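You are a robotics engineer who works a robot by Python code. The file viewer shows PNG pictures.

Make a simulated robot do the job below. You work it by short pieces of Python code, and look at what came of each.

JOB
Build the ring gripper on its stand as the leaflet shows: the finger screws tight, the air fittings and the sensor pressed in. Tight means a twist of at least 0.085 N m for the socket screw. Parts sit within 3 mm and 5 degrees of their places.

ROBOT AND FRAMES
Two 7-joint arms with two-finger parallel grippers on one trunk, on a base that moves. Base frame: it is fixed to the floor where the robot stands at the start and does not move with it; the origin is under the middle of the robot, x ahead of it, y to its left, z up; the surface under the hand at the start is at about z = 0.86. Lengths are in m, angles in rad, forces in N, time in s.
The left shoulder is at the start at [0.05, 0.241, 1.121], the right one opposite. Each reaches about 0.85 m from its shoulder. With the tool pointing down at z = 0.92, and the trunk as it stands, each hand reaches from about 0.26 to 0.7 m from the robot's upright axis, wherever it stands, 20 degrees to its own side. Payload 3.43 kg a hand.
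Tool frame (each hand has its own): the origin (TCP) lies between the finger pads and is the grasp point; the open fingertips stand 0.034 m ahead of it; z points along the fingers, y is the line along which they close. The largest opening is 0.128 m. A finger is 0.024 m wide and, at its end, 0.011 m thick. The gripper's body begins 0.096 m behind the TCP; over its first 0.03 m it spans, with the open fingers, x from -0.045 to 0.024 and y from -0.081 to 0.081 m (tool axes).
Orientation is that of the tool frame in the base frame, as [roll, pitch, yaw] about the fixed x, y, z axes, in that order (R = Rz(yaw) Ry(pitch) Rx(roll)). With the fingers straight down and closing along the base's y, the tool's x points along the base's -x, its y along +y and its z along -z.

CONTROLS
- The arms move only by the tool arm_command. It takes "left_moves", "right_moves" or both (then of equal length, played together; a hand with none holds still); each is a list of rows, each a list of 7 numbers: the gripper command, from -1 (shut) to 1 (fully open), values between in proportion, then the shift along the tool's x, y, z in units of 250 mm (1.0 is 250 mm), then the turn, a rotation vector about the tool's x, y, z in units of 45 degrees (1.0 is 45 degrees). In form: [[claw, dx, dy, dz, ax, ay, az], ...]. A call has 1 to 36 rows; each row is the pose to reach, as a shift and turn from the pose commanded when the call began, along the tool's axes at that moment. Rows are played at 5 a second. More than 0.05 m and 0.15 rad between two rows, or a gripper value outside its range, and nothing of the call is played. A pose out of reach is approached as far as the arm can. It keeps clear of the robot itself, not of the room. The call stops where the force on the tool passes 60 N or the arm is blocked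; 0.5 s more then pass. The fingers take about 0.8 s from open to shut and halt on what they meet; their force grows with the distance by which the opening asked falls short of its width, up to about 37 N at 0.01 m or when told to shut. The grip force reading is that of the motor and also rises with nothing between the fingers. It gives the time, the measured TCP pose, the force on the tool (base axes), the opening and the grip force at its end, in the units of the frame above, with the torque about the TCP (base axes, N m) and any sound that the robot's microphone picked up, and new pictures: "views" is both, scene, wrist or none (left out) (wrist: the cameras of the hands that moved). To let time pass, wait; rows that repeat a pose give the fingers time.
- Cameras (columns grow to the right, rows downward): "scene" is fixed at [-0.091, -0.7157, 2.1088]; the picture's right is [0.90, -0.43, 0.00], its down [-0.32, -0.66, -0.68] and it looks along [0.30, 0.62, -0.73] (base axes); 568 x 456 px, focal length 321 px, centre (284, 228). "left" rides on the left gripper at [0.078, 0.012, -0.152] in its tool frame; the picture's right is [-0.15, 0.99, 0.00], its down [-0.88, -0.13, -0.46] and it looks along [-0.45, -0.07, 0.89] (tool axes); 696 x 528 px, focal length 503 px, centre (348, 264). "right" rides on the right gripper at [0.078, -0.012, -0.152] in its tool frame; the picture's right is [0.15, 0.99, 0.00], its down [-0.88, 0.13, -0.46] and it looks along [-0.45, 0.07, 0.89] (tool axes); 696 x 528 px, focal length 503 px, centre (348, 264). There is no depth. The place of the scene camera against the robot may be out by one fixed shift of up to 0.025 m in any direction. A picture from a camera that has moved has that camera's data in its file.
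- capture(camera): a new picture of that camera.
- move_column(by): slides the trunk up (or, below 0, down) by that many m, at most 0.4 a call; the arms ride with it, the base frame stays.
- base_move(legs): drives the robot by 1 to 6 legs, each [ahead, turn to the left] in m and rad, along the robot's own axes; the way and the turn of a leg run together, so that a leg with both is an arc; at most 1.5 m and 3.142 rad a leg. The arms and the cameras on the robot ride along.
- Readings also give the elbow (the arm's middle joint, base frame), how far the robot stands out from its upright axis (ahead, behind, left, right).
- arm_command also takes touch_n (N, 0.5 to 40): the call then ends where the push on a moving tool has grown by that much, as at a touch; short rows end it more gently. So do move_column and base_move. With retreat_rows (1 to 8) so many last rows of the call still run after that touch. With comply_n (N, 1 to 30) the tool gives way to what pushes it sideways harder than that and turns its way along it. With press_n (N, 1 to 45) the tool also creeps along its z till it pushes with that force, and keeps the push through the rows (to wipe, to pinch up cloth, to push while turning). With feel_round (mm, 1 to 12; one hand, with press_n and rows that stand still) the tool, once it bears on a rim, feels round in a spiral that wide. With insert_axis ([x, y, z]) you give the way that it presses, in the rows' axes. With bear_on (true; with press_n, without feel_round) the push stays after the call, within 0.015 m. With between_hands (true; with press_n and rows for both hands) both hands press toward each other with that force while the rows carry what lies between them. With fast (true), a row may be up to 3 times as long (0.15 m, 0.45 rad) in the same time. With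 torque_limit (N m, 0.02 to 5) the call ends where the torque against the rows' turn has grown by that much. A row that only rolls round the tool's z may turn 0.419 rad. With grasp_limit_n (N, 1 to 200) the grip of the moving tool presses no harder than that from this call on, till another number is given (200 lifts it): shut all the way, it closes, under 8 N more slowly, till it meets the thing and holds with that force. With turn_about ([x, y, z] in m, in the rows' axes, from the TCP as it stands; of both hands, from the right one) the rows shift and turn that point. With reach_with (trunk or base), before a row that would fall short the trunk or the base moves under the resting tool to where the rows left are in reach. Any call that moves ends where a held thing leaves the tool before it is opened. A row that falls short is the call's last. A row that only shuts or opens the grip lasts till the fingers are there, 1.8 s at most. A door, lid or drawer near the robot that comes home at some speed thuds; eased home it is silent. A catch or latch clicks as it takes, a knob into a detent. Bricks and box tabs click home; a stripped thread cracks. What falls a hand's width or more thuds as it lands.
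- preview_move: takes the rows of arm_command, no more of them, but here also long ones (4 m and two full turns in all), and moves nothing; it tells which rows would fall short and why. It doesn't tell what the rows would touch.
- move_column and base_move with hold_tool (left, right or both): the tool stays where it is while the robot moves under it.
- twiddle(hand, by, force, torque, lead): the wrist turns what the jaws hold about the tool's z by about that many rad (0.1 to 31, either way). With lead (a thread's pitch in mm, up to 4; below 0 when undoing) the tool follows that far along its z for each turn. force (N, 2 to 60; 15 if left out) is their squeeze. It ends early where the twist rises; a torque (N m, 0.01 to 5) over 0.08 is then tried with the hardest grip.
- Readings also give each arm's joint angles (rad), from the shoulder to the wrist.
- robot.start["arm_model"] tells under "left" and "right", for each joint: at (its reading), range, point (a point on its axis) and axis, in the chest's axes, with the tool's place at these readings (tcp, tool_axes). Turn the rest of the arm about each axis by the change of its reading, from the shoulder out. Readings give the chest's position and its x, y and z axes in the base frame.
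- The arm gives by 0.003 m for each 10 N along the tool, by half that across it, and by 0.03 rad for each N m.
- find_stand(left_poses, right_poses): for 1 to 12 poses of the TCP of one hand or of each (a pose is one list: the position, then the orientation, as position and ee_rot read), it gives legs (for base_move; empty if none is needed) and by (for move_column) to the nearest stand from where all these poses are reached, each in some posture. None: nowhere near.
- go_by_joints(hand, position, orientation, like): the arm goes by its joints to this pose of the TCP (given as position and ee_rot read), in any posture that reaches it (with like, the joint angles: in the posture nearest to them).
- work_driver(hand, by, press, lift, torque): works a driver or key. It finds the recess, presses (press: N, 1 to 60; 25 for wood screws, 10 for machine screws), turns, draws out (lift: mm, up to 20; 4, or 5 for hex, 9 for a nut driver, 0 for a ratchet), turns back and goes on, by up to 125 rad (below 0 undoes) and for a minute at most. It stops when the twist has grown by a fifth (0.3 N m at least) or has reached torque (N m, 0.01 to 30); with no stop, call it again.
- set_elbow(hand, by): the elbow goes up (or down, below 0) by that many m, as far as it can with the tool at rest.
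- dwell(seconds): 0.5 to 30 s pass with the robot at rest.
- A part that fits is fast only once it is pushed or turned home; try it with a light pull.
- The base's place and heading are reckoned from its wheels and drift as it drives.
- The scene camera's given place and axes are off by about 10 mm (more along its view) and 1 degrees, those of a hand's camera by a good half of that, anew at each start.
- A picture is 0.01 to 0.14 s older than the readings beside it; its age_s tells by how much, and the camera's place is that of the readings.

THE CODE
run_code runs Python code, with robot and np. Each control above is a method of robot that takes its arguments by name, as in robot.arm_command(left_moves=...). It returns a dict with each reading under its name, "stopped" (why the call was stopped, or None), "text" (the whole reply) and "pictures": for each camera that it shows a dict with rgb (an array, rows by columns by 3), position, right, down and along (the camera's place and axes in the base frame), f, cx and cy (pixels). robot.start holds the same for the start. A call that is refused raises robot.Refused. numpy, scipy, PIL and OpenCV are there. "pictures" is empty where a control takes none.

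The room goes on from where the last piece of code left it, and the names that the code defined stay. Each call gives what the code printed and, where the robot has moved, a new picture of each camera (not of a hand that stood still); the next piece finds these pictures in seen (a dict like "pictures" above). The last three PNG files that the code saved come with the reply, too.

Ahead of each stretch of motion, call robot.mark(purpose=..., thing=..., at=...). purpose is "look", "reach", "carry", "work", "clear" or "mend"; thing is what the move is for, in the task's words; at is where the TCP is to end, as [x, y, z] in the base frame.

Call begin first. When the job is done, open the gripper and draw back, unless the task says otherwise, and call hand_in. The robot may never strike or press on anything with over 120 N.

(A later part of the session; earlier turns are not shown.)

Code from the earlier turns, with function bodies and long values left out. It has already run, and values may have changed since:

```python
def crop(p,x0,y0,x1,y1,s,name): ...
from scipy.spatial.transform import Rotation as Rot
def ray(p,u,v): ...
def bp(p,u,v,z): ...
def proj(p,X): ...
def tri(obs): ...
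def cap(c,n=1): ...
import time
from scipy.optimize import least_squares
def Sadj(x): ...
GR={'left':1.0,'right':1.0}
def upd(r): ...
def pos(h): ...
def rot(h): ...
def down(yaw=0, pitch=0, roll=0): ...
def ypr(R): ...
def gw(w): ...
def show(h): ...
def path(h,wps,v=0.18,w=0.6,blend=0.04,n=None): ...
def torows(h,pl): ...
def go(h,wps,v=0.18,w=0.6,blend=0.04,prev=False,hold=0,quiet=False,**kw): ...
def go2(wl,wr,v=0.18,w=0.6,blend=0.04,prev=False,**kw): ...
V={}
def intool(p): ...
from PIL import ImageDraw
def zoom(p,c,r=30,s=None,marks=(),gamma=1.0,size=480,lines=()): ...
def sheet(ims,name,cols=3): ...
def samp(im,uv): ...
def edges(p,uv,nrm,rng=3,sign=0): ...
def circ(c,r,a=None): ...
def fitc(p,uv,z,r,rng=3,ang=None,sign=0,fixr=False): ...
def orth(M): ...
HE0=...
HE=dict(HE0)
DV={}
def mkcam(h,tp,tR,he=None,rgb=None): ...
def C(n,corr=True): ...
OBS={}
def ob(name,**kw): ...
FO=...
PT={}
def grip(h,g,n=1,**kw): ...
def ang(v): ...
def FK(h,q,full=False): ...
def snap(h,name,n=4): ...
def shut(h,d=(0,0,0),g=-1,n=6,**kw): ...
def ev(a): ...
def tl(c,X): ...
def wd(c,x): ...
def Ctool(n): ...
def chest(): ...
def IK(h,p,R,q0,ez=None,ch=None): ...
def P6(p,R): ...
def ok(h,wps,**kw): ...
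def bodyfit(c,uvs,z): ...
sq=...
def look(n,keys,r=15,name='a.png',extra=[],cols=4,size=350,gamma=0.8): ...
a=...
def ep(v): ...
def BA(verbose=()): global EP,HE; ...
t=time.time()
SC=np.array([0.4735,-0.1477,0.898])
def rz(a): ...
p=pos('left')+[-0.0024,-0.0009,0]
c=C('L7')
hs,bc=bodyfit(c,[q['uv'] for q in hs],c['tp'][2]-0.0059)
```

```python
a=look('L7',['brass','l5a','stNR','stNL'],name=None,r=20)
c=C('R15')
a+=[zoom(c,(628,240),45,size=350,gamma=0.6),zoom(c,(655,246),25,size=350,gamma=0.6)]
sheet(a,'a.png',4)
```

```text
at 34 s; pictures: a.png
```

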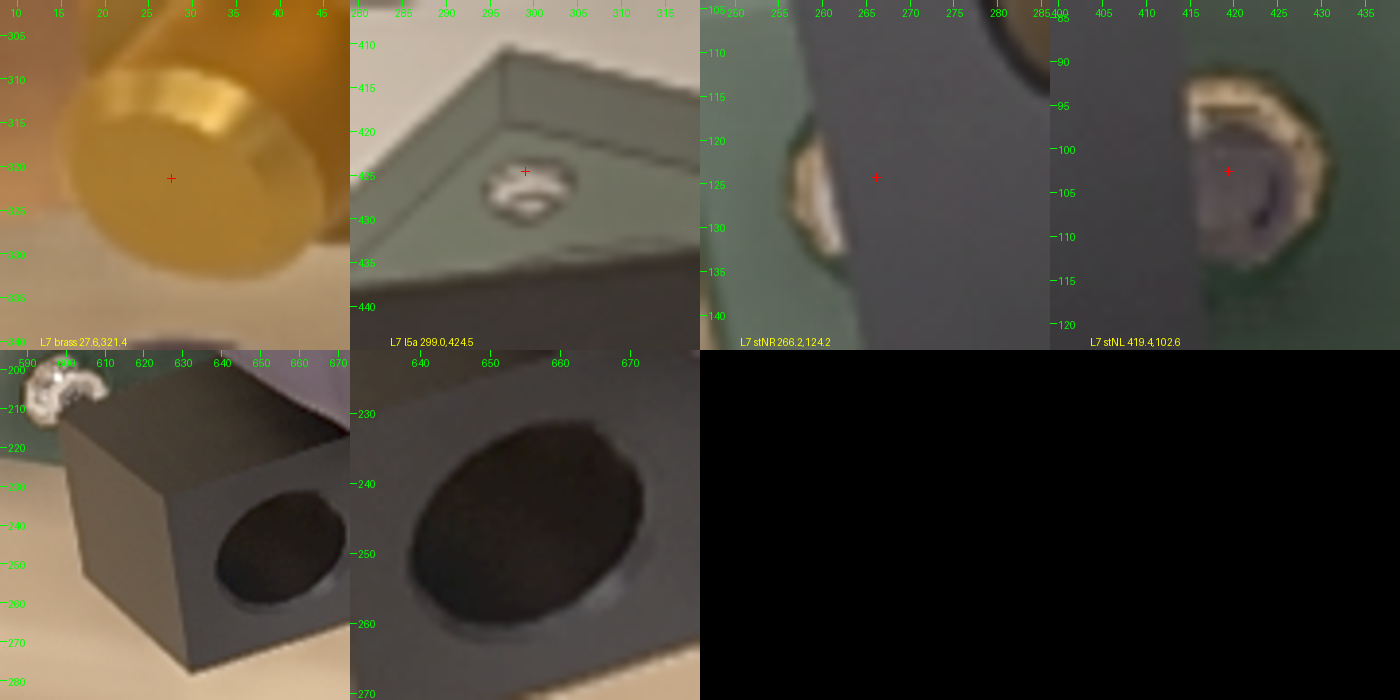

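```python
ob('brass',L7=(28.8,323.2,0.6));ob('l5a',L7=(299.4,426.6));ob('stNL',L7=(420.1,105.3));ob('stNR',L7=(266.6,127,0.7))
BA();c=C('L7');print(c['tp'],ypr(c['tR']));hs,bc=bodyfit(c,[q['uv'] for q in hs],c['tp'][2]-0.0059)
# sensor block corner: from the body model, in both cameras
B0=np.mean([PT[k] for k in('b_hR','b_hL','b_hF')],0);B0[2]=0.86;a0=np.mean([ang(PT['b_hF']-B0),ang(PT['b_hL']-B0)-120,ang(PT['b_hR']-B0)+120])
BM={k:rz(-a0).apply(PT[k]-B0) for k in PT if k.startswith('b_')}
for k in BM: print(k,(BM[k]*1e3).round(1))
print(tri([(C('R13'),632.2,278.2),(c,244.6,357.2)]))
for zz in(0.908,0.912,0.914): print(zz,[proj(C('R13'),np.r_[bc[:2],zz]+rz(-8).apply(BM[k])).round(1) for k in('b_sc1','b_sc2','b_sc3')])
```

```text
cost 32.4 R [-0.0009  0.0022 -0.0041 -0.0079  0.0011  0.0034] L [ 0.0031 -0.0051 -0.0008 -0.0057  0.0025 -0.0117] fg [ 0.0005 -0.0003 -0.0001  0.0002] ep [[-0.0005  0.0001  0.0015]] dv rms [0.0005 0.0004 0.0004 0.0006 0.0007 0.0009]
[ 0.4742 -0.1477  0.9605] [-8.0104 -0.2175  0.2235]
[ 0.4736 -0.1475  0.9546] [0.0007 0.     0.0059] [(-128.08, 0.0397), (112.14, 0.0397), (-7.93, 0.0399)]
b_sens [ 28.5 -49.3  29.6]
b_sc1 [ 24.6 -64.1  29.7]
b_sc2 [ 43.3 -53.3  29.9]
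b_sc3 [ 24.5 -64.3   6.3]
b_hR [-20.  -34.6  41.5]
b_hL [-19.9  34.6  41.5]
b_hF [39.9  0.  42.3]
b_pR [-11.8 -20.7  46.2]
b_pL [-11.9  20.8  46.7]
b_pF [24.2 -0.1 46.5]
b_aR [-55.9 -13.9  28.9]
b_aL [-55.7  14.1  29. ]
b_ac1 [-65.4 -25.7  28.4]
b_ac2 [-65.5  26.1  28.3]
b_j1 [ 48.  -11.6  42.3]
b_j2 [48.1 11.5 41.7]
b_j3 [ 15.8 -11.5  35.4]
b_c [-0.2 -0.2 34.6]
(array([ 0.5103, -0.2065,  0.9415]), [array([-0.1, -0.7]), array([0.2, 0.6])])
0.908 [array([621.6, 226. ]), array([628.9, 270.8]), array([594.8, 205.3])]
0.912 [array([626.7, 229.9]), array([633.9, 275.3]), array([599. , 208.5])]
0.914 [array([629.3, 231.9]), array([636.4, 277.6]), array([601.1, 210.1])]
at 34 s; pictures: none, as the robot has not moved
```

```python
def last(r): print('\n'.join(l for l in r['text'].split('\n') if not l.startswith(('time_s','left_','right_','trunk','robot x','stands','chest')) or 'mean' in l))
robot.mark(purpose='work',thing='gripper body',at=[0.4742,-0.1477,0.956])
r=grip('left',-1,n=3,press_n=20,feel_round=2);last(r)
snap('left','L8');snap('right','R16')
sheet([zoom(V['R16'],(628,240),45,size=450,gamma=0.6)]+look('L8',['stNL','stNR'],name=None,r=20,size=450),'a.png')
```

```text
left t 50.7 p [ 0.4727 -0.1483  0.9596] ypr [-8.06 -0.06  0.44] F [2.5, 4.6, 0.1] T [0.21, -0.05, 0.12] w 0.0898 gf 37.3 q [1.972, -0.276, -1.552, 1.061, 1.953, -1.682, 1.222] stop None
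left_mean force: [-0.27, -1.8, 0.25]
right_mean force: [-0.03, 0.0, 0.01]
left joints allow a turn about the tool's z of: [4.189, -0.873]
the left tool went since the first touch: [-0.0014, -0.0005, 0.0]
at 51 s; pictures: scene, a.png
```

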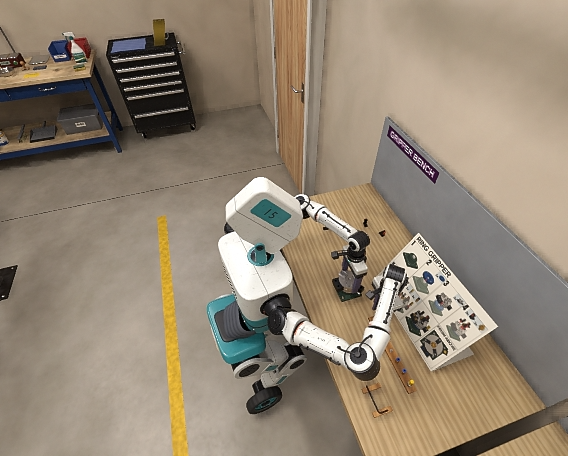

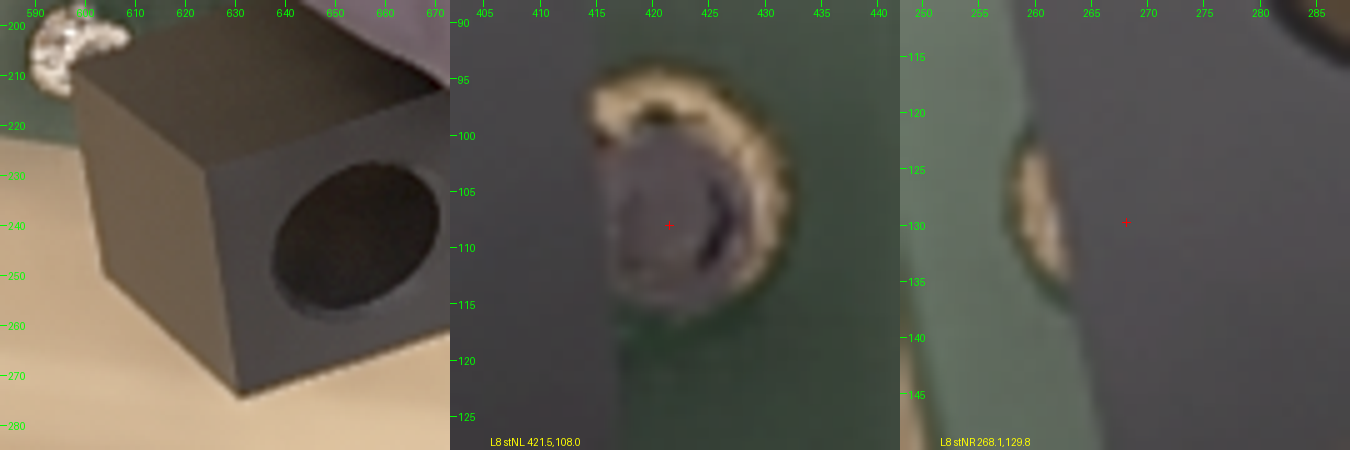

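```python
DV['R14']=DV['R15']=DV['R16']=DV['R13']
ims=[]
for n in('R13','R15','R16'):
    c=C(n);ims.append(zoom(c,(668,120),30,gamma=0.7,size=450))
c=C('R13')
ims.append(zoom(c,(668,120),30,gamma=0.7,size=450,lines=[proj(c,circ(np.r_[SC[:2],z],0.04)) for z in(0.896,0.898,0.908,0.910)]))
c=C('R15')
ims.append(zoom(c,(668,120),30,gamma=0.7,size=450,lines=[proj(c,circ(np.r_[SC[:2],z],0.045)) for z in(0.908,0.910,0.912,0.914)]))
k=Ctool('R6');ims.append(zoom(k,(342,135),30,gamma=0.7,size=450,lines=[proj(k,circ([0.0002,0,z],0.04))[:36] for z in(-0.026,-0.036,-0.038)]))
sheet(ims,'a.png')
```

```text
at 51 s; pictures: a.png
```

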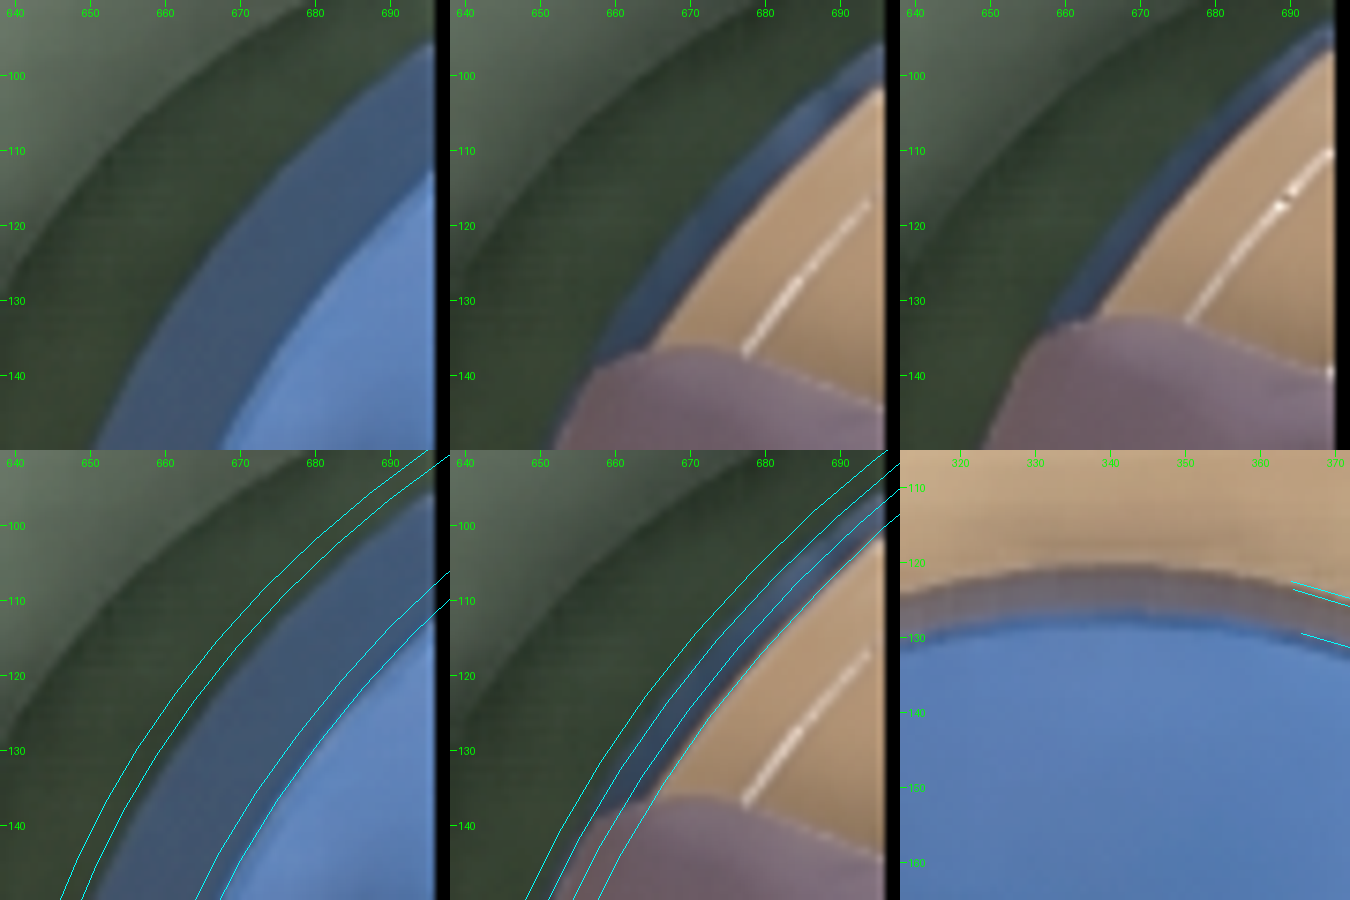

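```python
robot.mark(purpose='clear',thing='gripper body',at=[0.474,-0.148,1.02])
d=list(rot('left').inv().apply([0.001,0.0006,0])/0.25)
r=upd(robot.arm_command(left_moves=[[-1]+d+[0,0,0]]+[[gw(0.108)]+d+[0,0,0]]*4));GR['left']=gw(0.108);show('left')
snap('left','L9');snap('right','R17');DV['R17']=DV['R13']
c=C('L9');hs,bc=bodyfit(c,[q['uv'] for q in hs],c['tp'][2]-0.0059)
for n in('L4','L5','L7','L9'):
    k=Ctool(n);print(n,[fitc(k,uv,-0.019,0.005,4)['uv'].round(1) for uv in((293,101),(377,89))],[fitc(k,q['uv'],-0.0059,0.0033,4)['uv'].round(1) for q in hs])
sheet([zoom(V['R17'],(628,240),45,size=450,gamma=0.6),zoom(V['R17'],(668,120),30,gamma=0.7,size=450)]+look('L9',['stNL','stNR','brass','l5a'],name=None,r=20,size=450),'a.png')
```

```text
left t 52.2 p [ 0.4723 -0.149   0.958 ] ypr [-8.11 -0.23 -0.09] F [-0.4, 0.0, 0.2] T [0.01, 0.02, 0.0] w 0.1076 gf 0.0 q [1.983, -0.271, -1.576, 1.07, 1.979, -1.658, 1.216] stop None
[ 0.4732 -0.1483  0.9521] [-0.0008  0.0009  0.0059] [(-127.76, 0.0401), (112.5, 0.0403), (-7.82, 0.0403)]
L4 [array([295.1, 101.8]), array([379.7,  89.6])] [array([252.2, 223.4]), array([454. , 196.5]), array([372.5, 352.8])]
L5 [array([292.7, 102. ]), array([377.3,  89.7])] [array([249.8, 223.7]), array([452.2, 196.7]), array([370.1, 353.2])]
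L7 [array([291.6, 102.2]), array([377.1,  89.4])] [array([249.5, 223.4]), array([452. , 196.7]), array([370.3, 353.1])]
L9 [array([293.9, 103.9]), array([380.3,  90.8])] [array([251.6, 227.2]), array([456.2, 199.1]), array([373.4, 356.8])]
at 52 s; pictures: scene, left, a.png
```

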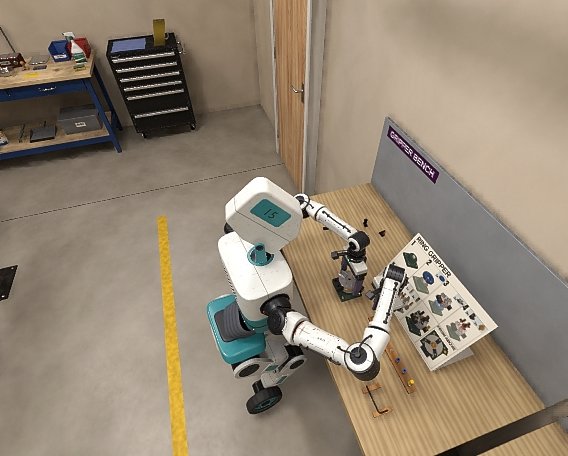

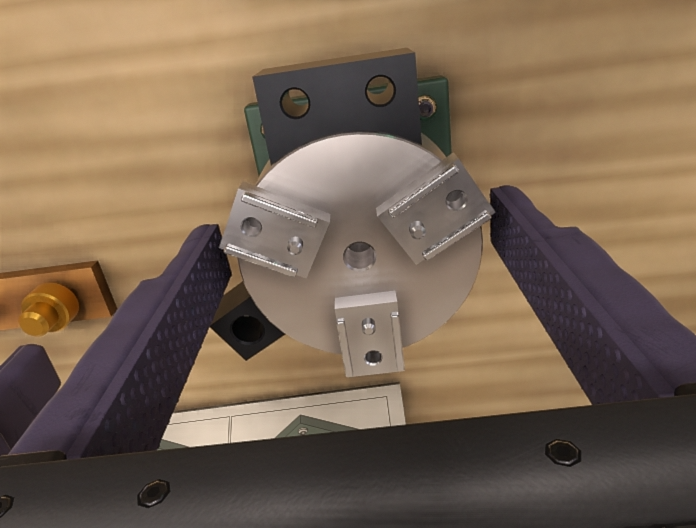

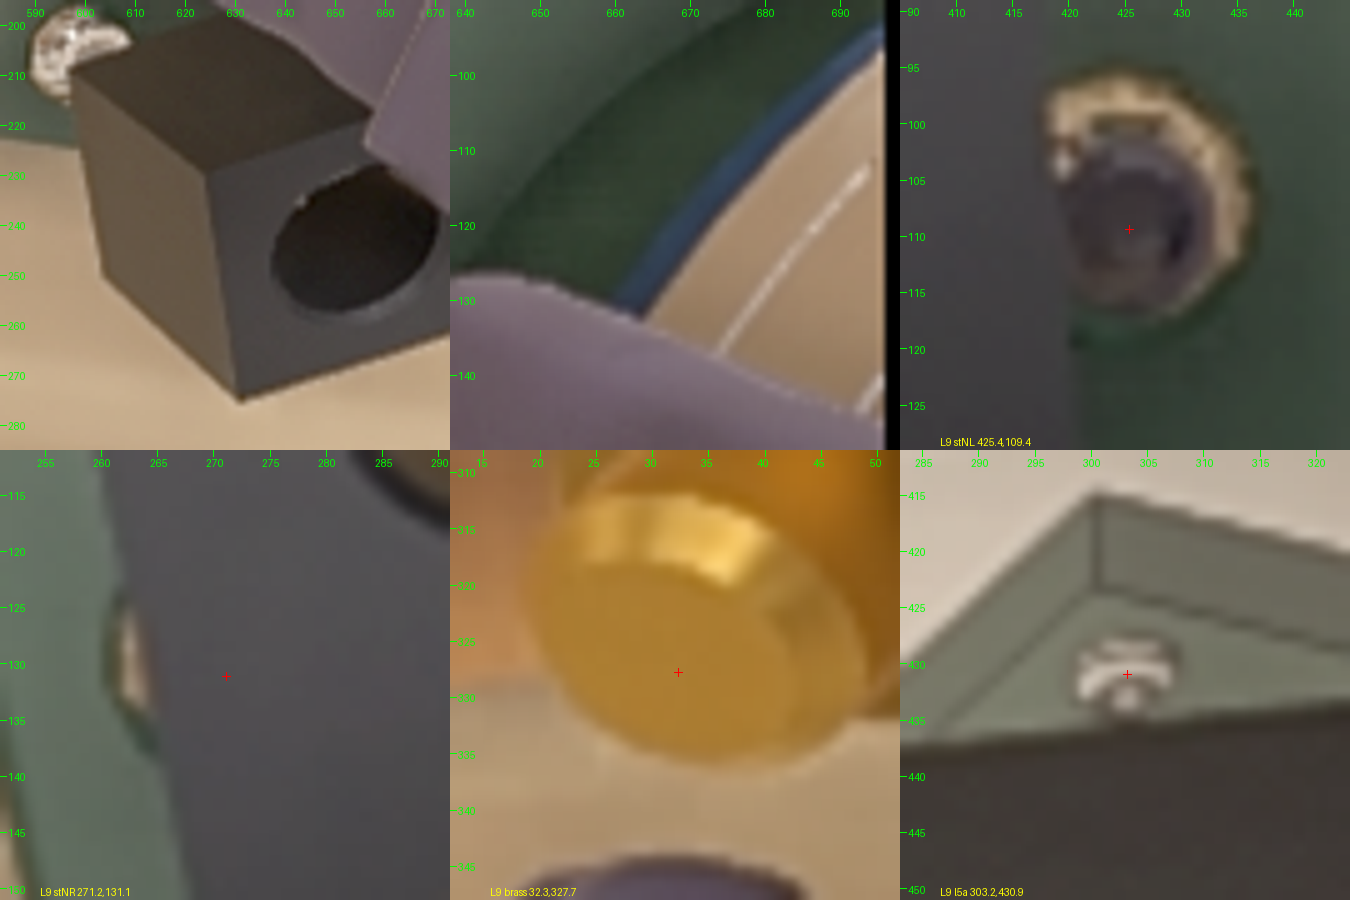

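```python
c=C('L1');print(bp(c,682.5,85,0.868),bp(c,659,80,0.86),bp(c,688,65,0.86),bp(c,675,122,0.86))
sheet([zoom(c,(666,95),40,gamma=0.5,size=600),zoom(V['S3'],(345,225),45,size=600)],'a.png')
```

```text
[0.5653 0.2099 0.868 ] [0.5569 0.2058 0.86  ] [0.5637 0.2206 0.86  ] [0.5839 0.1963 0.86  ]
at 52 s; pictures: a.png
```

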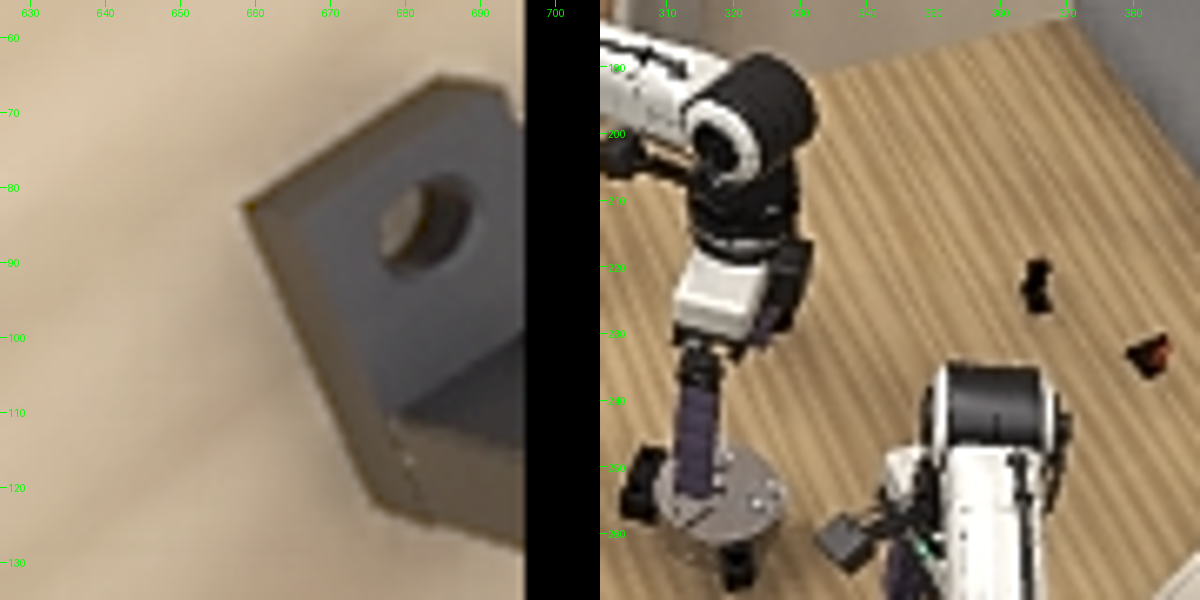

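```python
for n in('R2','R4','R13'):
    c=C(n)
    for z in(0.881,0.883,0.885):
        q=fitc(c,proj(c,np.r_[PT['brass'][:2],0.883]),z,0.0115,2,ang=np.r_[np.arange(-100,-40,5),np.arange(40,100,5)]+ang(PT['brass']-c['position']));print(n,q['c'],round(q['r'],4),round(q['res'],2))
hv=np.array([0.577,0.205,0.985])
robot.mark(purpose='clear',thing='gripper body',at=list(hv))
wp=[(pos('left')+[0,0,0.055],None),([0.49,-0.09,1.02],None),(hv,down(-19),gw(0.04))]
if ok('left',wp):
    go('left',wp,v=0.17,blend=0.015);snap('left','L10')
    tg=np.array([0.4896,-0.3255,0.920])-DV['R13'][:3]
    robot.mark(purpose='reach',thing='brass centre pin',at=list(tg))
    go('right',[(tg,down(-8),gw(0.03))],v=0.08);snap('right','R18')
    look('R18',['brass','s1','s2','stFR'],r=25)
```

```text
R2 [ 0.492 -0.325  0.881] 0.0116 0.03
R2 [ 0.4906 -0.3252  0.883 ] 0.0115 0.04
R2 [ 0.4892 -0.3255  0.885 ] 0.0114 0.03
R4 [ 0.4906 -0.3255  0.881 ] 0.0126 0.03
R4 [ 0.4886 -0.3258  0.883 ] 0.0124 0.04
R4 [ 0.4865 -0.326   0.885 ] 0.0123 0.03
R13 [ 0.49   -0.3253  0.881 ] 0.0116 0.04
R13 [ 0.4894 -0.3254  0.883 ] 0.0115 0.03
R13 [ 0.4887 -0.3254  0.885 ] 0.0114 0.03
14 left hand would fall short: row 2 (row 2: the arm would meet the robot's body; short by 0.011 m and 0.0 rad; another posture of the arm reaches the last pose; with reach_with the robot looks for a place from which the rows are in reach)
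at 52 s; pictures: scene
```

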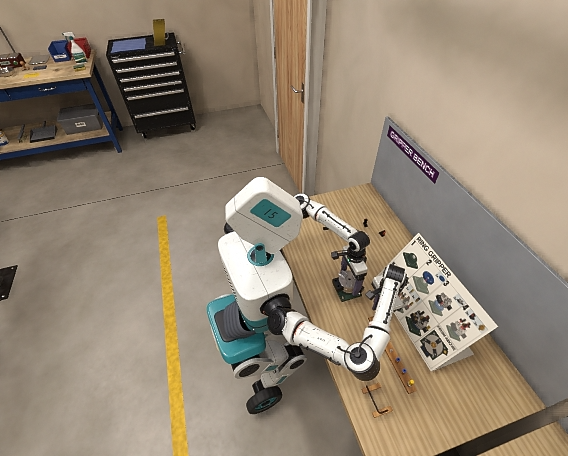

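```python
r=upd(robot.move_column(by=0.06,hold_tool='right'));show('left');show('right')
wp=[(hv,down(-19),gw(0.04))]
wp=[([0.51,-0.03,1.02],down(-11)),(hv,down(-19),gw(0.04))]
if ok('left',wp):
    go('left',wp,v=0.17);snap('left','L10')
    snap('right','R17b');c=C('R17b');q=fitc(c,proj(c,np.r_[PT['brass'][:2],0.883]),0.883,0.0115,4,ang=np.r_[np.arange(-100,-40,5),np.arange(40,100,5)]-8);print(q['c'],q['r'])
    tg=np.r_[q['c'][:2],0.921]
    if np.linalg.norm(tg[:2]-PT['brass'][:2])<0.004:
        robot.mark(purpose='reach',thing='brass centre pin',at=list(tg))
        go('right',[(tg,down(-8),gw(0.03))],v=0.08);snap('right','R18')
        look('R18',['brass','s1','s2','stFR'],r=25)
```

```text
left t 53.9 p [ 0.4736 -0.1493  1.0167] ypr [-8.11 -0.23 -0.09] F [-0.5, -0.2, -0.2] T [0.0, 0.02, -0.01] w 0.1076 gf 0.1 q [1.983, -0.269, -1.576, 1.07, 1.979, -1.658, 1.216] stop None
right t 53.9 p [ 0.4897 -0.3247  0.9646] ypr [-7.83 -0.17  0.03] F [-1.2, 0.2, 0.3] T [0.01, 0.01, -0.02] w 0.0377 gf 0.2 q [-0.883, 2.051, 1.044, 1.89, 1.888, -1.574, 0.853] stop None
13 every row is in reach
left t 57.1 p [0.5739 0.205  0.9852] ypr [-18.6   -0.     0.03] F [-0.1, 0.1, -0.6] T [-0.02, 0.02, -0.03] w 0.0394 gf 0.2 q [1.883, 0.674, -1.644, 1.534, 1.81, -1.698, 0.545] stop None
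[ 0.4888 -0.3248  0.883 ] 0.01204409491077558
right t 58.5 p [ 0.4889 -0.3259  0.9206] ypr [-7.83 -0.29  0.03] F [-0.9, -0.5, -0.6] T [0.0, -0.01, -0.03] w 0.0315 gf 0.1 q [-0.853, 2.073, 0.86, 1.925, 1.861, -1.412, 0.85] stop None
at 58 s; pictures: scene, right, left, a.png
```

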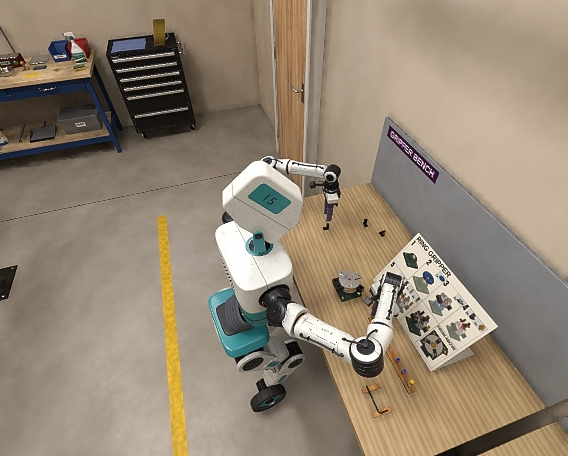

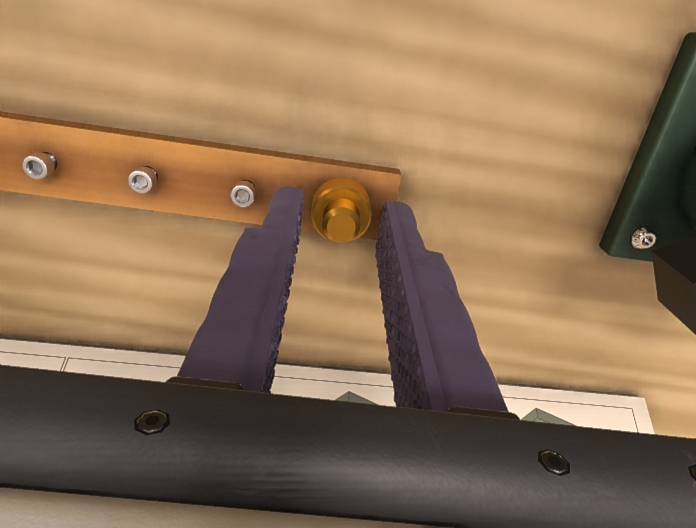

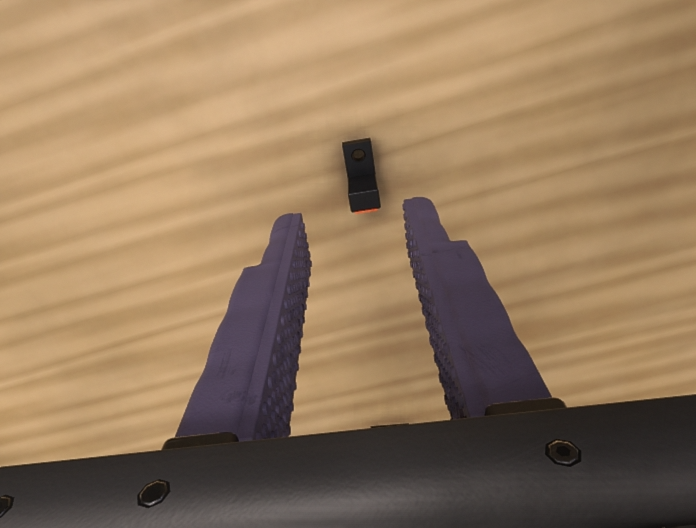

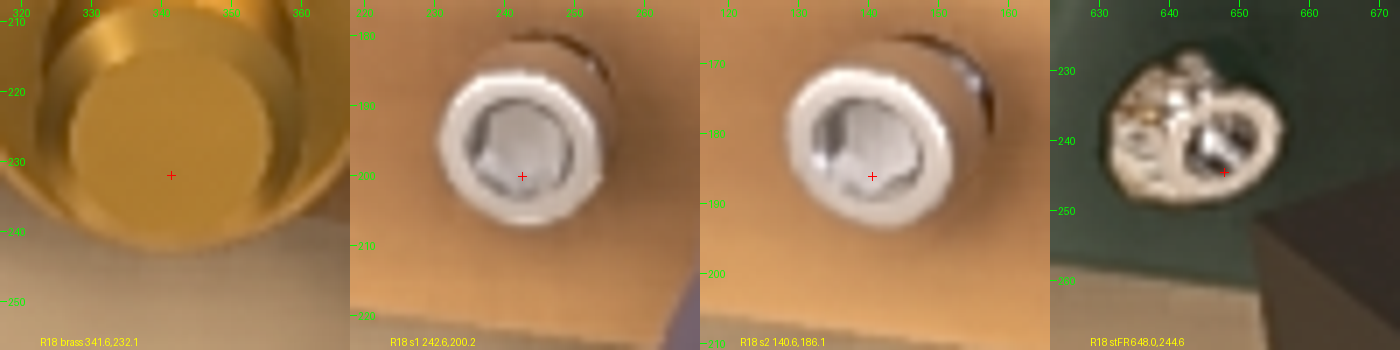

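```python
ob('brass',R18=(341.4,227.5));ob('s1',R18=(242.4,196.1));ob('s2',R18=(140.0,181.9));ob('stFR',R18=(647.4,240.6))
BA(('brass','s1','s2'));c=C('R18');print(c['tp'],tl(c,PT['brass']))
d=PT['brass']-c['tp'];d[2]=0.9188-c['tp'][2];print(d)
shut('right',d,n=4)
snap('right','R19');k=Ctool('R19');z=0.8954-0.9188
q=fitc(k,(341,229),z,0.0055,3);print(q['c'],q['r'],q['uv'])
zoom(k,(341,220),50,size=500,lines=[q['line']]).save('a.png')
```

```text
s2 [ 0.4773 -0.4084  0.8767] {'R0': 0.2, 'R2': 0.1, 'R4': 0.1, 'R13': 0.1, 'R18': 0.1}
s1 [ 0.4833 -0.3669  0.8765] {'R0': 0.2, 'L0': 0.1, 'R4': 0.1, 'R13': 0.2, 'R18': 0.1}
brass [ 0.4895 -0.3254  0.8954] {'R0': 0.2, 'R2': 0.1, 'L0': 0.1, 'R4': 0.1, 'L6': 0.4, 'R13': 0.4, 'L7': 0.2, 'R18': 0.1}
cost 35.1 R [-0.0009  0.0022 -0.0042 -0.0083  0.0014  0.0036] L [ 0.0031 -0.0052 -0.001  -0.0061  0.003  -0.0117] fg [ 0.0005 -0.0003 -0.0001  0.0002] ep [[-0.0002 -0.0001  0.0017]] dv rms [0.0006 0.0004 0.0004 0.0006 0.0007 0.0008]
[ 0.4905 -0.3257  0.9212] [0.0008 0.0001 0.0258]
[-0.0009  0.0003 -0.0024]
right t 59.3 p [ 0.4873 -0.3246  0.922 ] ypr [-7.83  0.34 -0.26] F [-0.3, -0.2, 4.2] T [-0.04, 0.01, 0.01] w 0.0139 gf 36.3 q [-0.848, 2.066, 0.859, 1.943, 1.847, -1.408, 0.862] stop None
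[ 0.0001 -0.0001 -0.0234] 0.00561024090337214 [340.3664 232.2285]
at 59 s; pictures: scene, right, a.png
```

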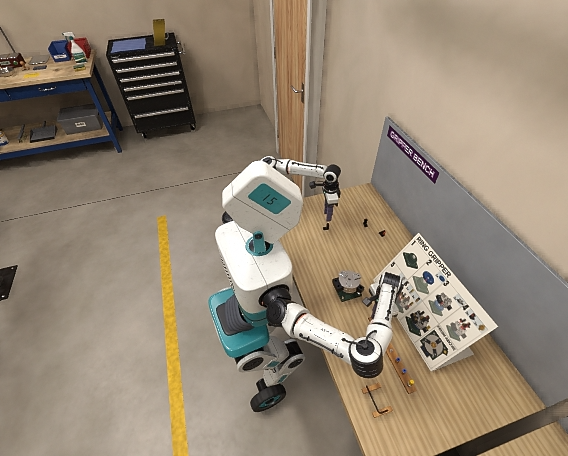

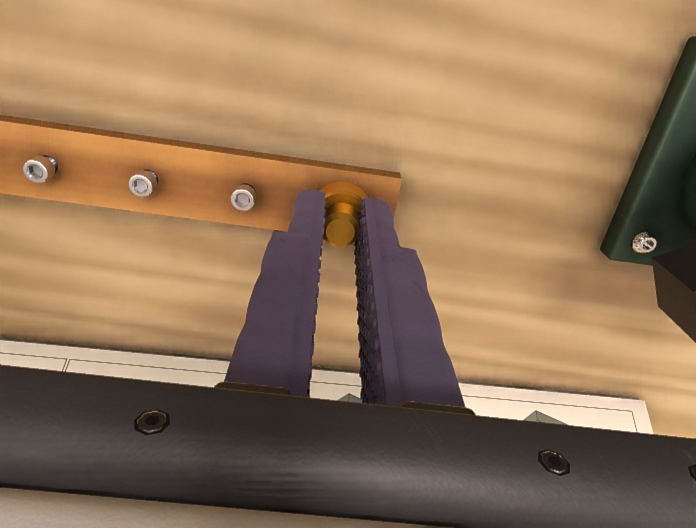

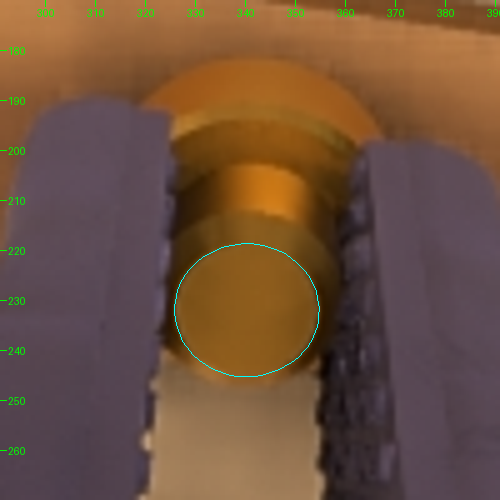

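```python
tg=np.array([0.4725,-0.1483,1.018])
wp=[(pos('right')+[0,0,0.04],down(-8)),([0.478,-0.22,1.035],None),(tg+[0,-0.005,0.016],None),(tg,None)]
if ok('right',wp+[(tg-[0,0,0.03],None)]):
    robot.mark(purpose='carry',thing='brass centre pin',at=[0.4732,-0.1483,0.995])
    go('right',wp,v=0.14,blend=0.015);snap('right','R20');c=C('R20')
    zoom(c,(340,180),130,size=1000,gamma=0.8).save('a.png')
```

```text
10 every row is in reach
right t 61.9 p [ 0.474  -0.1483  1.014 ] ypr [-8.28 -0.34  0.15] F [1.2, -0.1, -1.5] T [0.02, 0.02, -0.02] w 0.0139 gf 37.1 q [-0.777, 2.541, 1.08, 1.876, 2.192, -1.419, 1.206] stop None
at 62 s; pictures: scene, right, a.png
```

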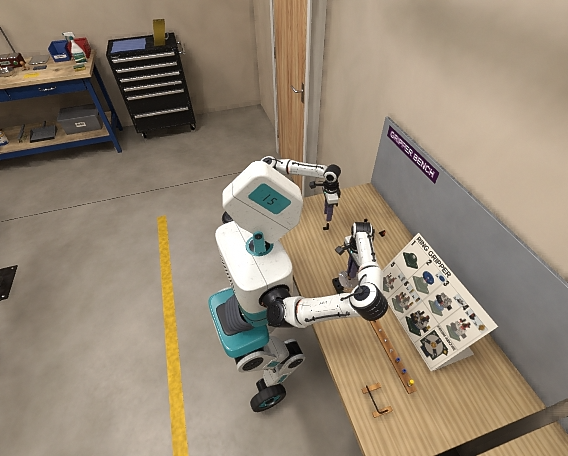

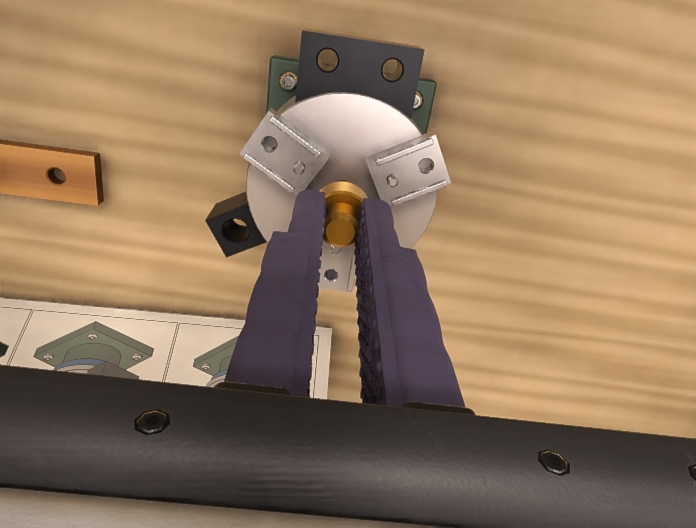

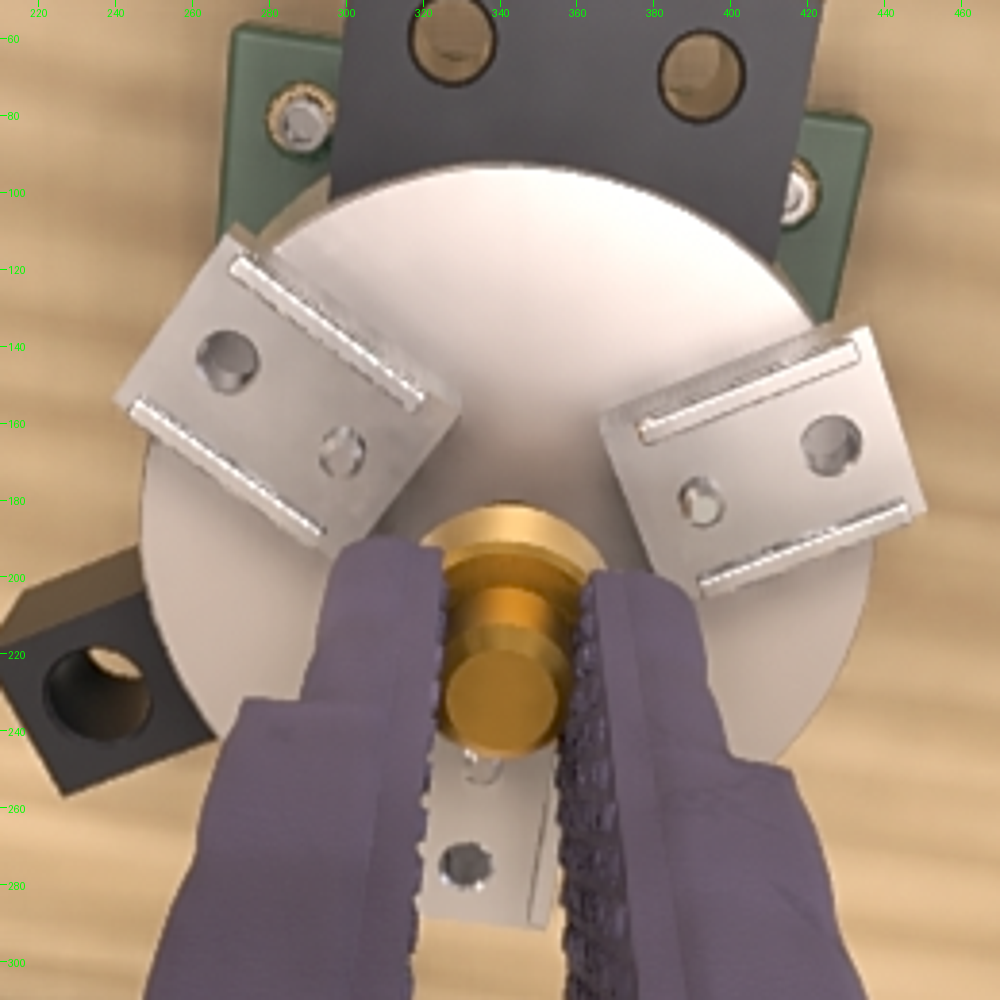

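```python
MOD={'hF':(ev(0)*0.04+[0,0,0.042],0.0033),'hL':(ev(120)*0.04+[0,0,0.042],0.0033),'hR':(ev(-120)*0.04+[0,0,0.042],0.0033),
     'aR':(np.array([-0.056,-0.014,0.029]),0.005),'aL':(np.array([-0.056,0.014,0.029]),0.005),'se':(ev(-60)*0.057+[0,0,0.0295],0.007)}
BP=np.array([0.4732,-0.1483,0.911,-7.8])
def bw(x,B=None):
    B=BP if B is None else B
    return B[:3]+rz(B[3]).apply(x)
def locate(n,keys,man={},rng=4,corr=False,pic='a.png'):
    c=C(n,corr);B=BP.copy()
    def solve(uv):
        return least_squares(lambda B:np.concatenate([(proj(c,bw(MOD[k][0],B))-uv[k])/0.4 for k in uv]+[(B-BP)/[0.005,0.005,0.0015,3]]),B,x_scale=[1e-3,1e-3,1e-3,1],loss='soft_l1',f_scale=2)
    if man: B=solve(man).x
    for it in range(2):
        qs={k:fitc(c,proj(c,bw(MOD[k][0],B)),B[2]+MOD[k][0][2],MOD[k][1],rng if it==0 and not man else 2) for k in keys}
        uv=dict(man);uv.update({k:q['uv'] for k,q in qs.items()});s=solve(uv);B=s.x
    print(n,'body',B,'res px',dict(zip(uv,(s.fun[:-4].reshape(-1,2)*0.4).round(1).tolist())),{k:round(float(q['r'])*1e3,1) for k,q in qs.items()})
    if pic: zoom(c,proj(c,bw([-0.008,0,0.04],B)),135,size=900,gamma=0.7,lines=[q['line'] for q in qs.values()],marks=[proj(c,bw(MOD[k][0],B)) for k in MOD]).save(pic)
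    return B,c
B,c=locate('R20',['hF','hL','hR','aR','aL','se'],dict(hR=(269,143.8),hL=(426,165.5),hF=(331,274.8)))
k=Ctool('R20');q=fitc(k,(340.4,232),-0.0245,0.0056,2);print(q['c'],q['uv'])
print('hole in tool',tl(c,bw([0,0,0.035],B)))
```

```text
R20 body [ 0.4734 -0.1476  0.9106 -8.2989] res px {'hR': [-0.1, -0.2], 'hL': [-0.1, 0.1], 'hF': [-0.3, 0.3], 'aR': [0.1, -0.2], 'aL': [-0.1, -0.0], 'se': [0.6, 0.0]} {'hF': 3.2, 'hL': 3.6, 'hR': 3.6, 'aR': 4.3, 'aL': 4.3, 'se': 6.6}
[ 0.0006 -0.     -0.0245] [340.388  232.1878]
hole in tool [0.0003 0.0004 0.0684]
at 62 s; pictures: a.png
```

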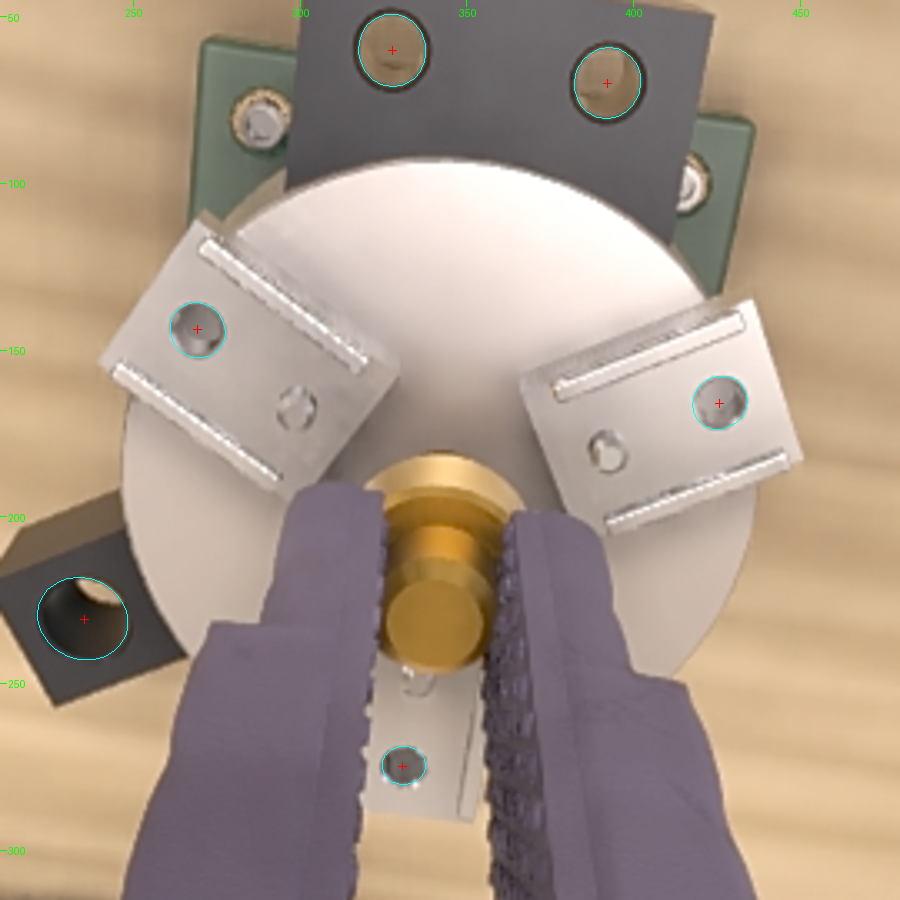

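```python
p=pos('right')+rot('right').apply([0.0007,0.0004,0])
r=go('right',[(p-[0,0,0.004],None),(p-[0,0,0.028],None)],v=0.018,blend=0.002,touch_n=12);last(r)
snap('right','R21');B,c=locate('R21',['hF','hL','hR','aR','aL','se'],rng=6);print('hole in tool',tl(c,bw([0,0,0.035],B)))
```

```text
right t 64.5 p [ 0.4725 -0.1493  0.9959] ypr [-8.23 -0.74  0.15] F [-2.2, 0.9, 1.4] T [0.01, 0.1, -0.02] w 0.0139 gf 36.6 q [-0.799, 2.543, 1.052, 1.906, 2.164, -1.368, 1.218] stop stopped in row 10 (right hand): the force on the tool changed by as much as was asked; the commanded pose now lies on the row's line, as far along as the tool got
right joints allow a turn about the tool's z of: [1.745, -4.363]
stopped in row 10 (right hand): the force on the tool changed by as much as was asked; the commanded pose now lies on the row's line, as far along as the tool got
R21 body [ 0.4722 -0.149   0.9122 -8.1533] res px {'hF': [-0.1, 0.4], 'hL': [-0.2, -0.3], 'hR': [0.2, -0.5], 'aR': [0.2, 0.1], 'aL': [-0.2, 0.1], 'se': [0.1, 0.2]} {'hF': 3.3, 'hL': 3.7, 'hR': 3.6, 'aR': 4.3, 'aL': 4.3, 'se': 6.4}
hole in tool [-0.0003  0.0002  0.0487]
at 64 s; pictures: scene, right, a.png
```

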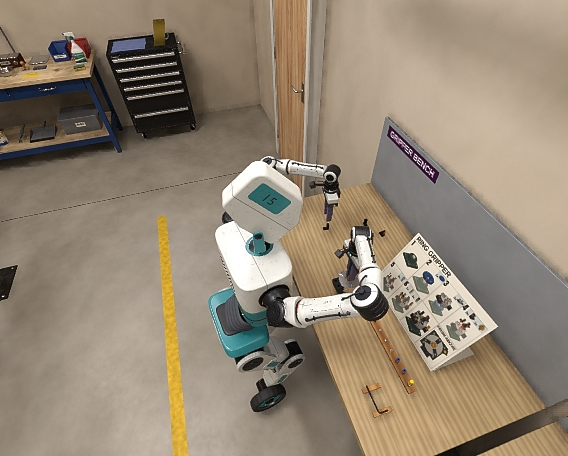

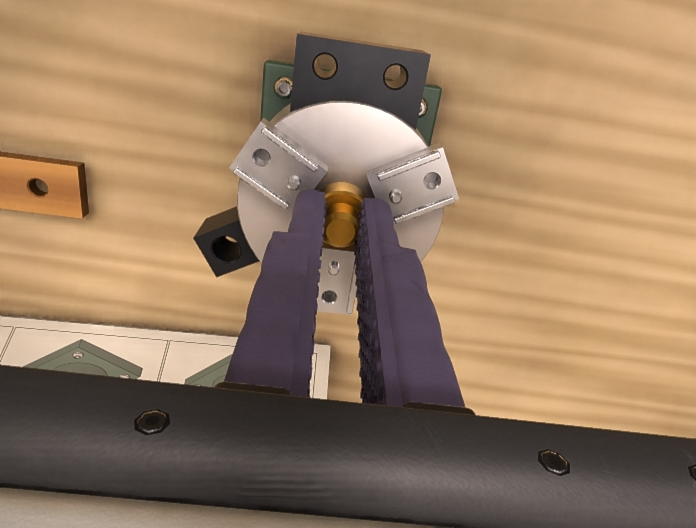

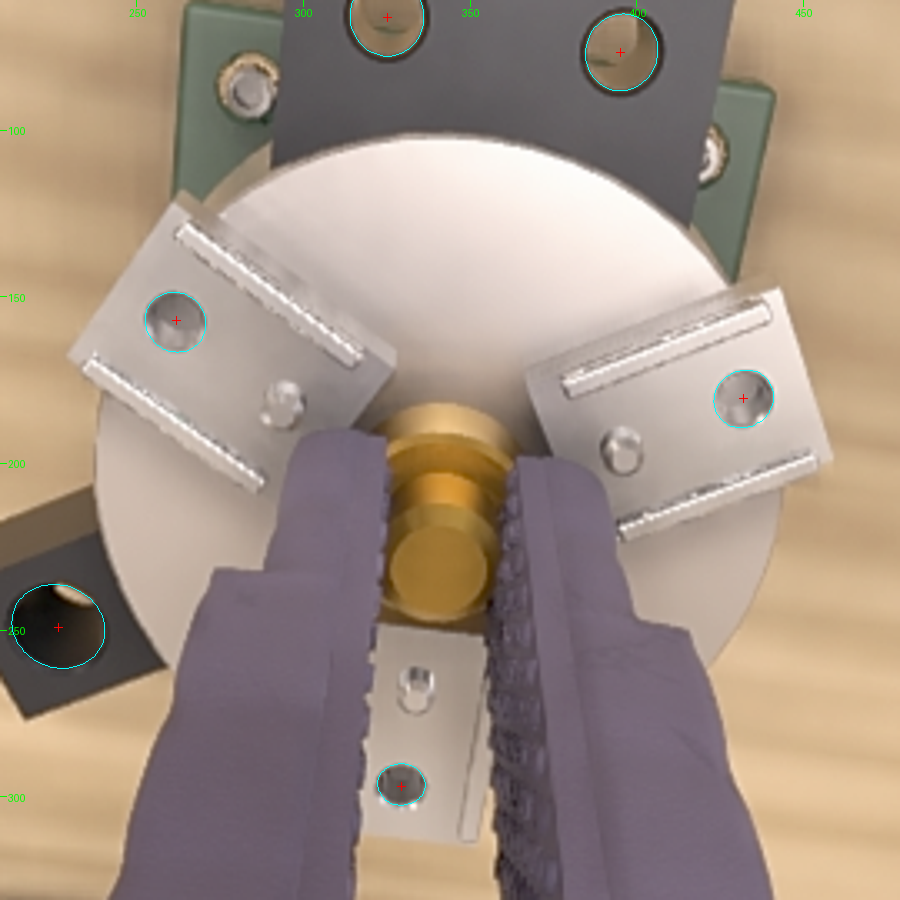

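```python
k=Ctool('R20')
for z in(-0.046,-0.048,-0.05,-0.052): print(z,proj(k,[0.0004-0.012,0,z]))
for n,uv in(('R20',(57,175)),('R21',(38,186))):
    c=C(n)
    for z in(0.868,0.87,0.872): q=fitc(c,uv,z,0.005,3);print(n,q['c'],q['r'])
sheet([zoom(V['R20'],(342,192),20),zoom(V['R21'],(342,192),20),zoom(V['R21'],(55,190),40)],'a.png')
```

```text
-0.046 [344.6996 185.1991]
-0.048 [344.6869 183.7041]
-0.05 [344.6744 182.2339]
-0.052 [344.6621 180.7881]
R20 [ 0.4877 -0.3229  0.868 ] 0.005279057307520862
R20 [ 0.4871 -0.3218  0.87  ] 0.005245907362592985
R20 [ 0.4865 -0.3206  0.872 ] 0.005212167868408444
R21 [ 0.4867 -0.3255  0.868 ] 0.005328209871498902
R21 [ 0.4861 -0.3243  0.87  ] 0.005294707457444707
R21 [ 0.4854 -0.3231  0.872 ] 0.005254569621800643
at 64 s; pictures: a.png
```

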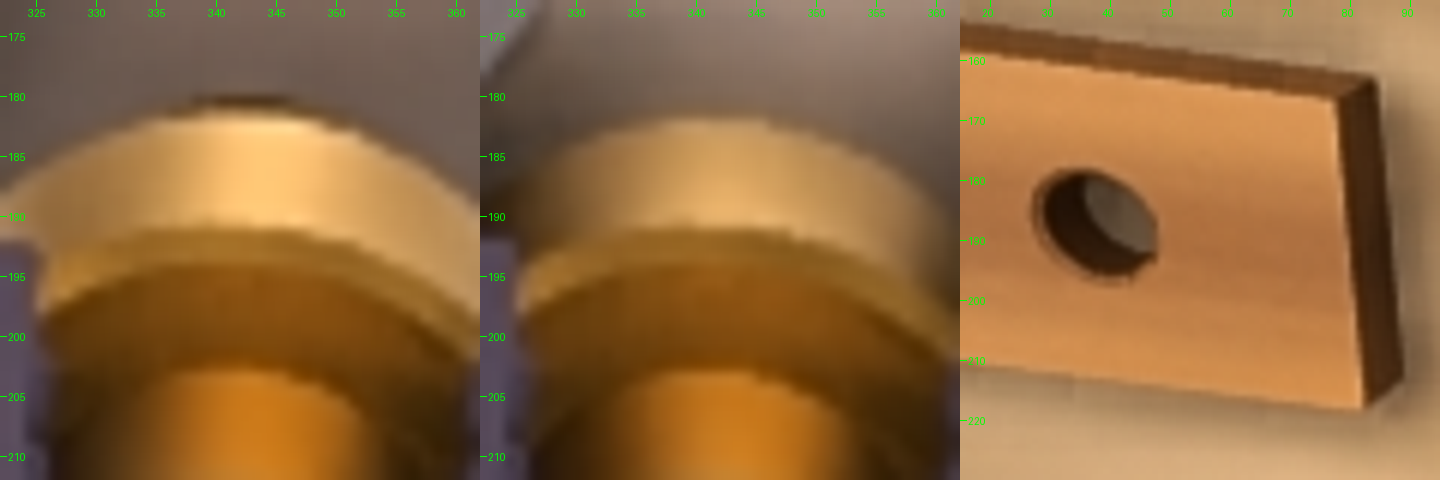

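```python
hv=[0.4825,-0.367,0.99]
wp=[(pos('right')+[0,0,0.035],None),([0.477,-0.24,1.03],down(-8)),(hv,down(-8),gw(0.024))]
if ok('right',wp):
    robot.mark(purpose='clear',thing='brass centre pin',at=hv)
    grip('right',gw(0.028));snap('right','R22')
    go('right',wp,v=0.15,blend=0.015);snap('right','R23')
snap('left','L11');c=C('L11')
print(tri([(c,358.5,155),(C('L1'),683,85)]))
sheet([zoom(c,(361,175),45,size=800,gamma=0.5),zoom(V['R22'],(341,215),60,size=800)],'a.png')
```

```text
10 every row is in reach
right t 65.2 p [ 0.4748 -0.1505  0.9941] ypr [-8.23 -0.74  0.15] F [0.8, -0.4, 1.4] T [-0.01, -0.03, 0.02] w 0.0278 gf 0.0 q [-0.801, 2.541, 1.052, 1.902, 2.164, -1.37, 1.215] stop None
right t 67.8 p [ 0.4822 -0.3683  0.9914] ypr [-8.17  0.29 -0.09] F [0.1, -0.2, 1.0] T [0.0, -0.01, -0.01] w 0.0248 gf 0.1 q [-0.688, 1.993, 0.892, 1.852, 1.92, -1.625, 0.735] stop None
(array([0.568 , 0.2114, 0.8638]), [array([-0.1,  0.2]), array([-0. , -0.2])])
at 68 s; pictures: scene, right, a.png
```

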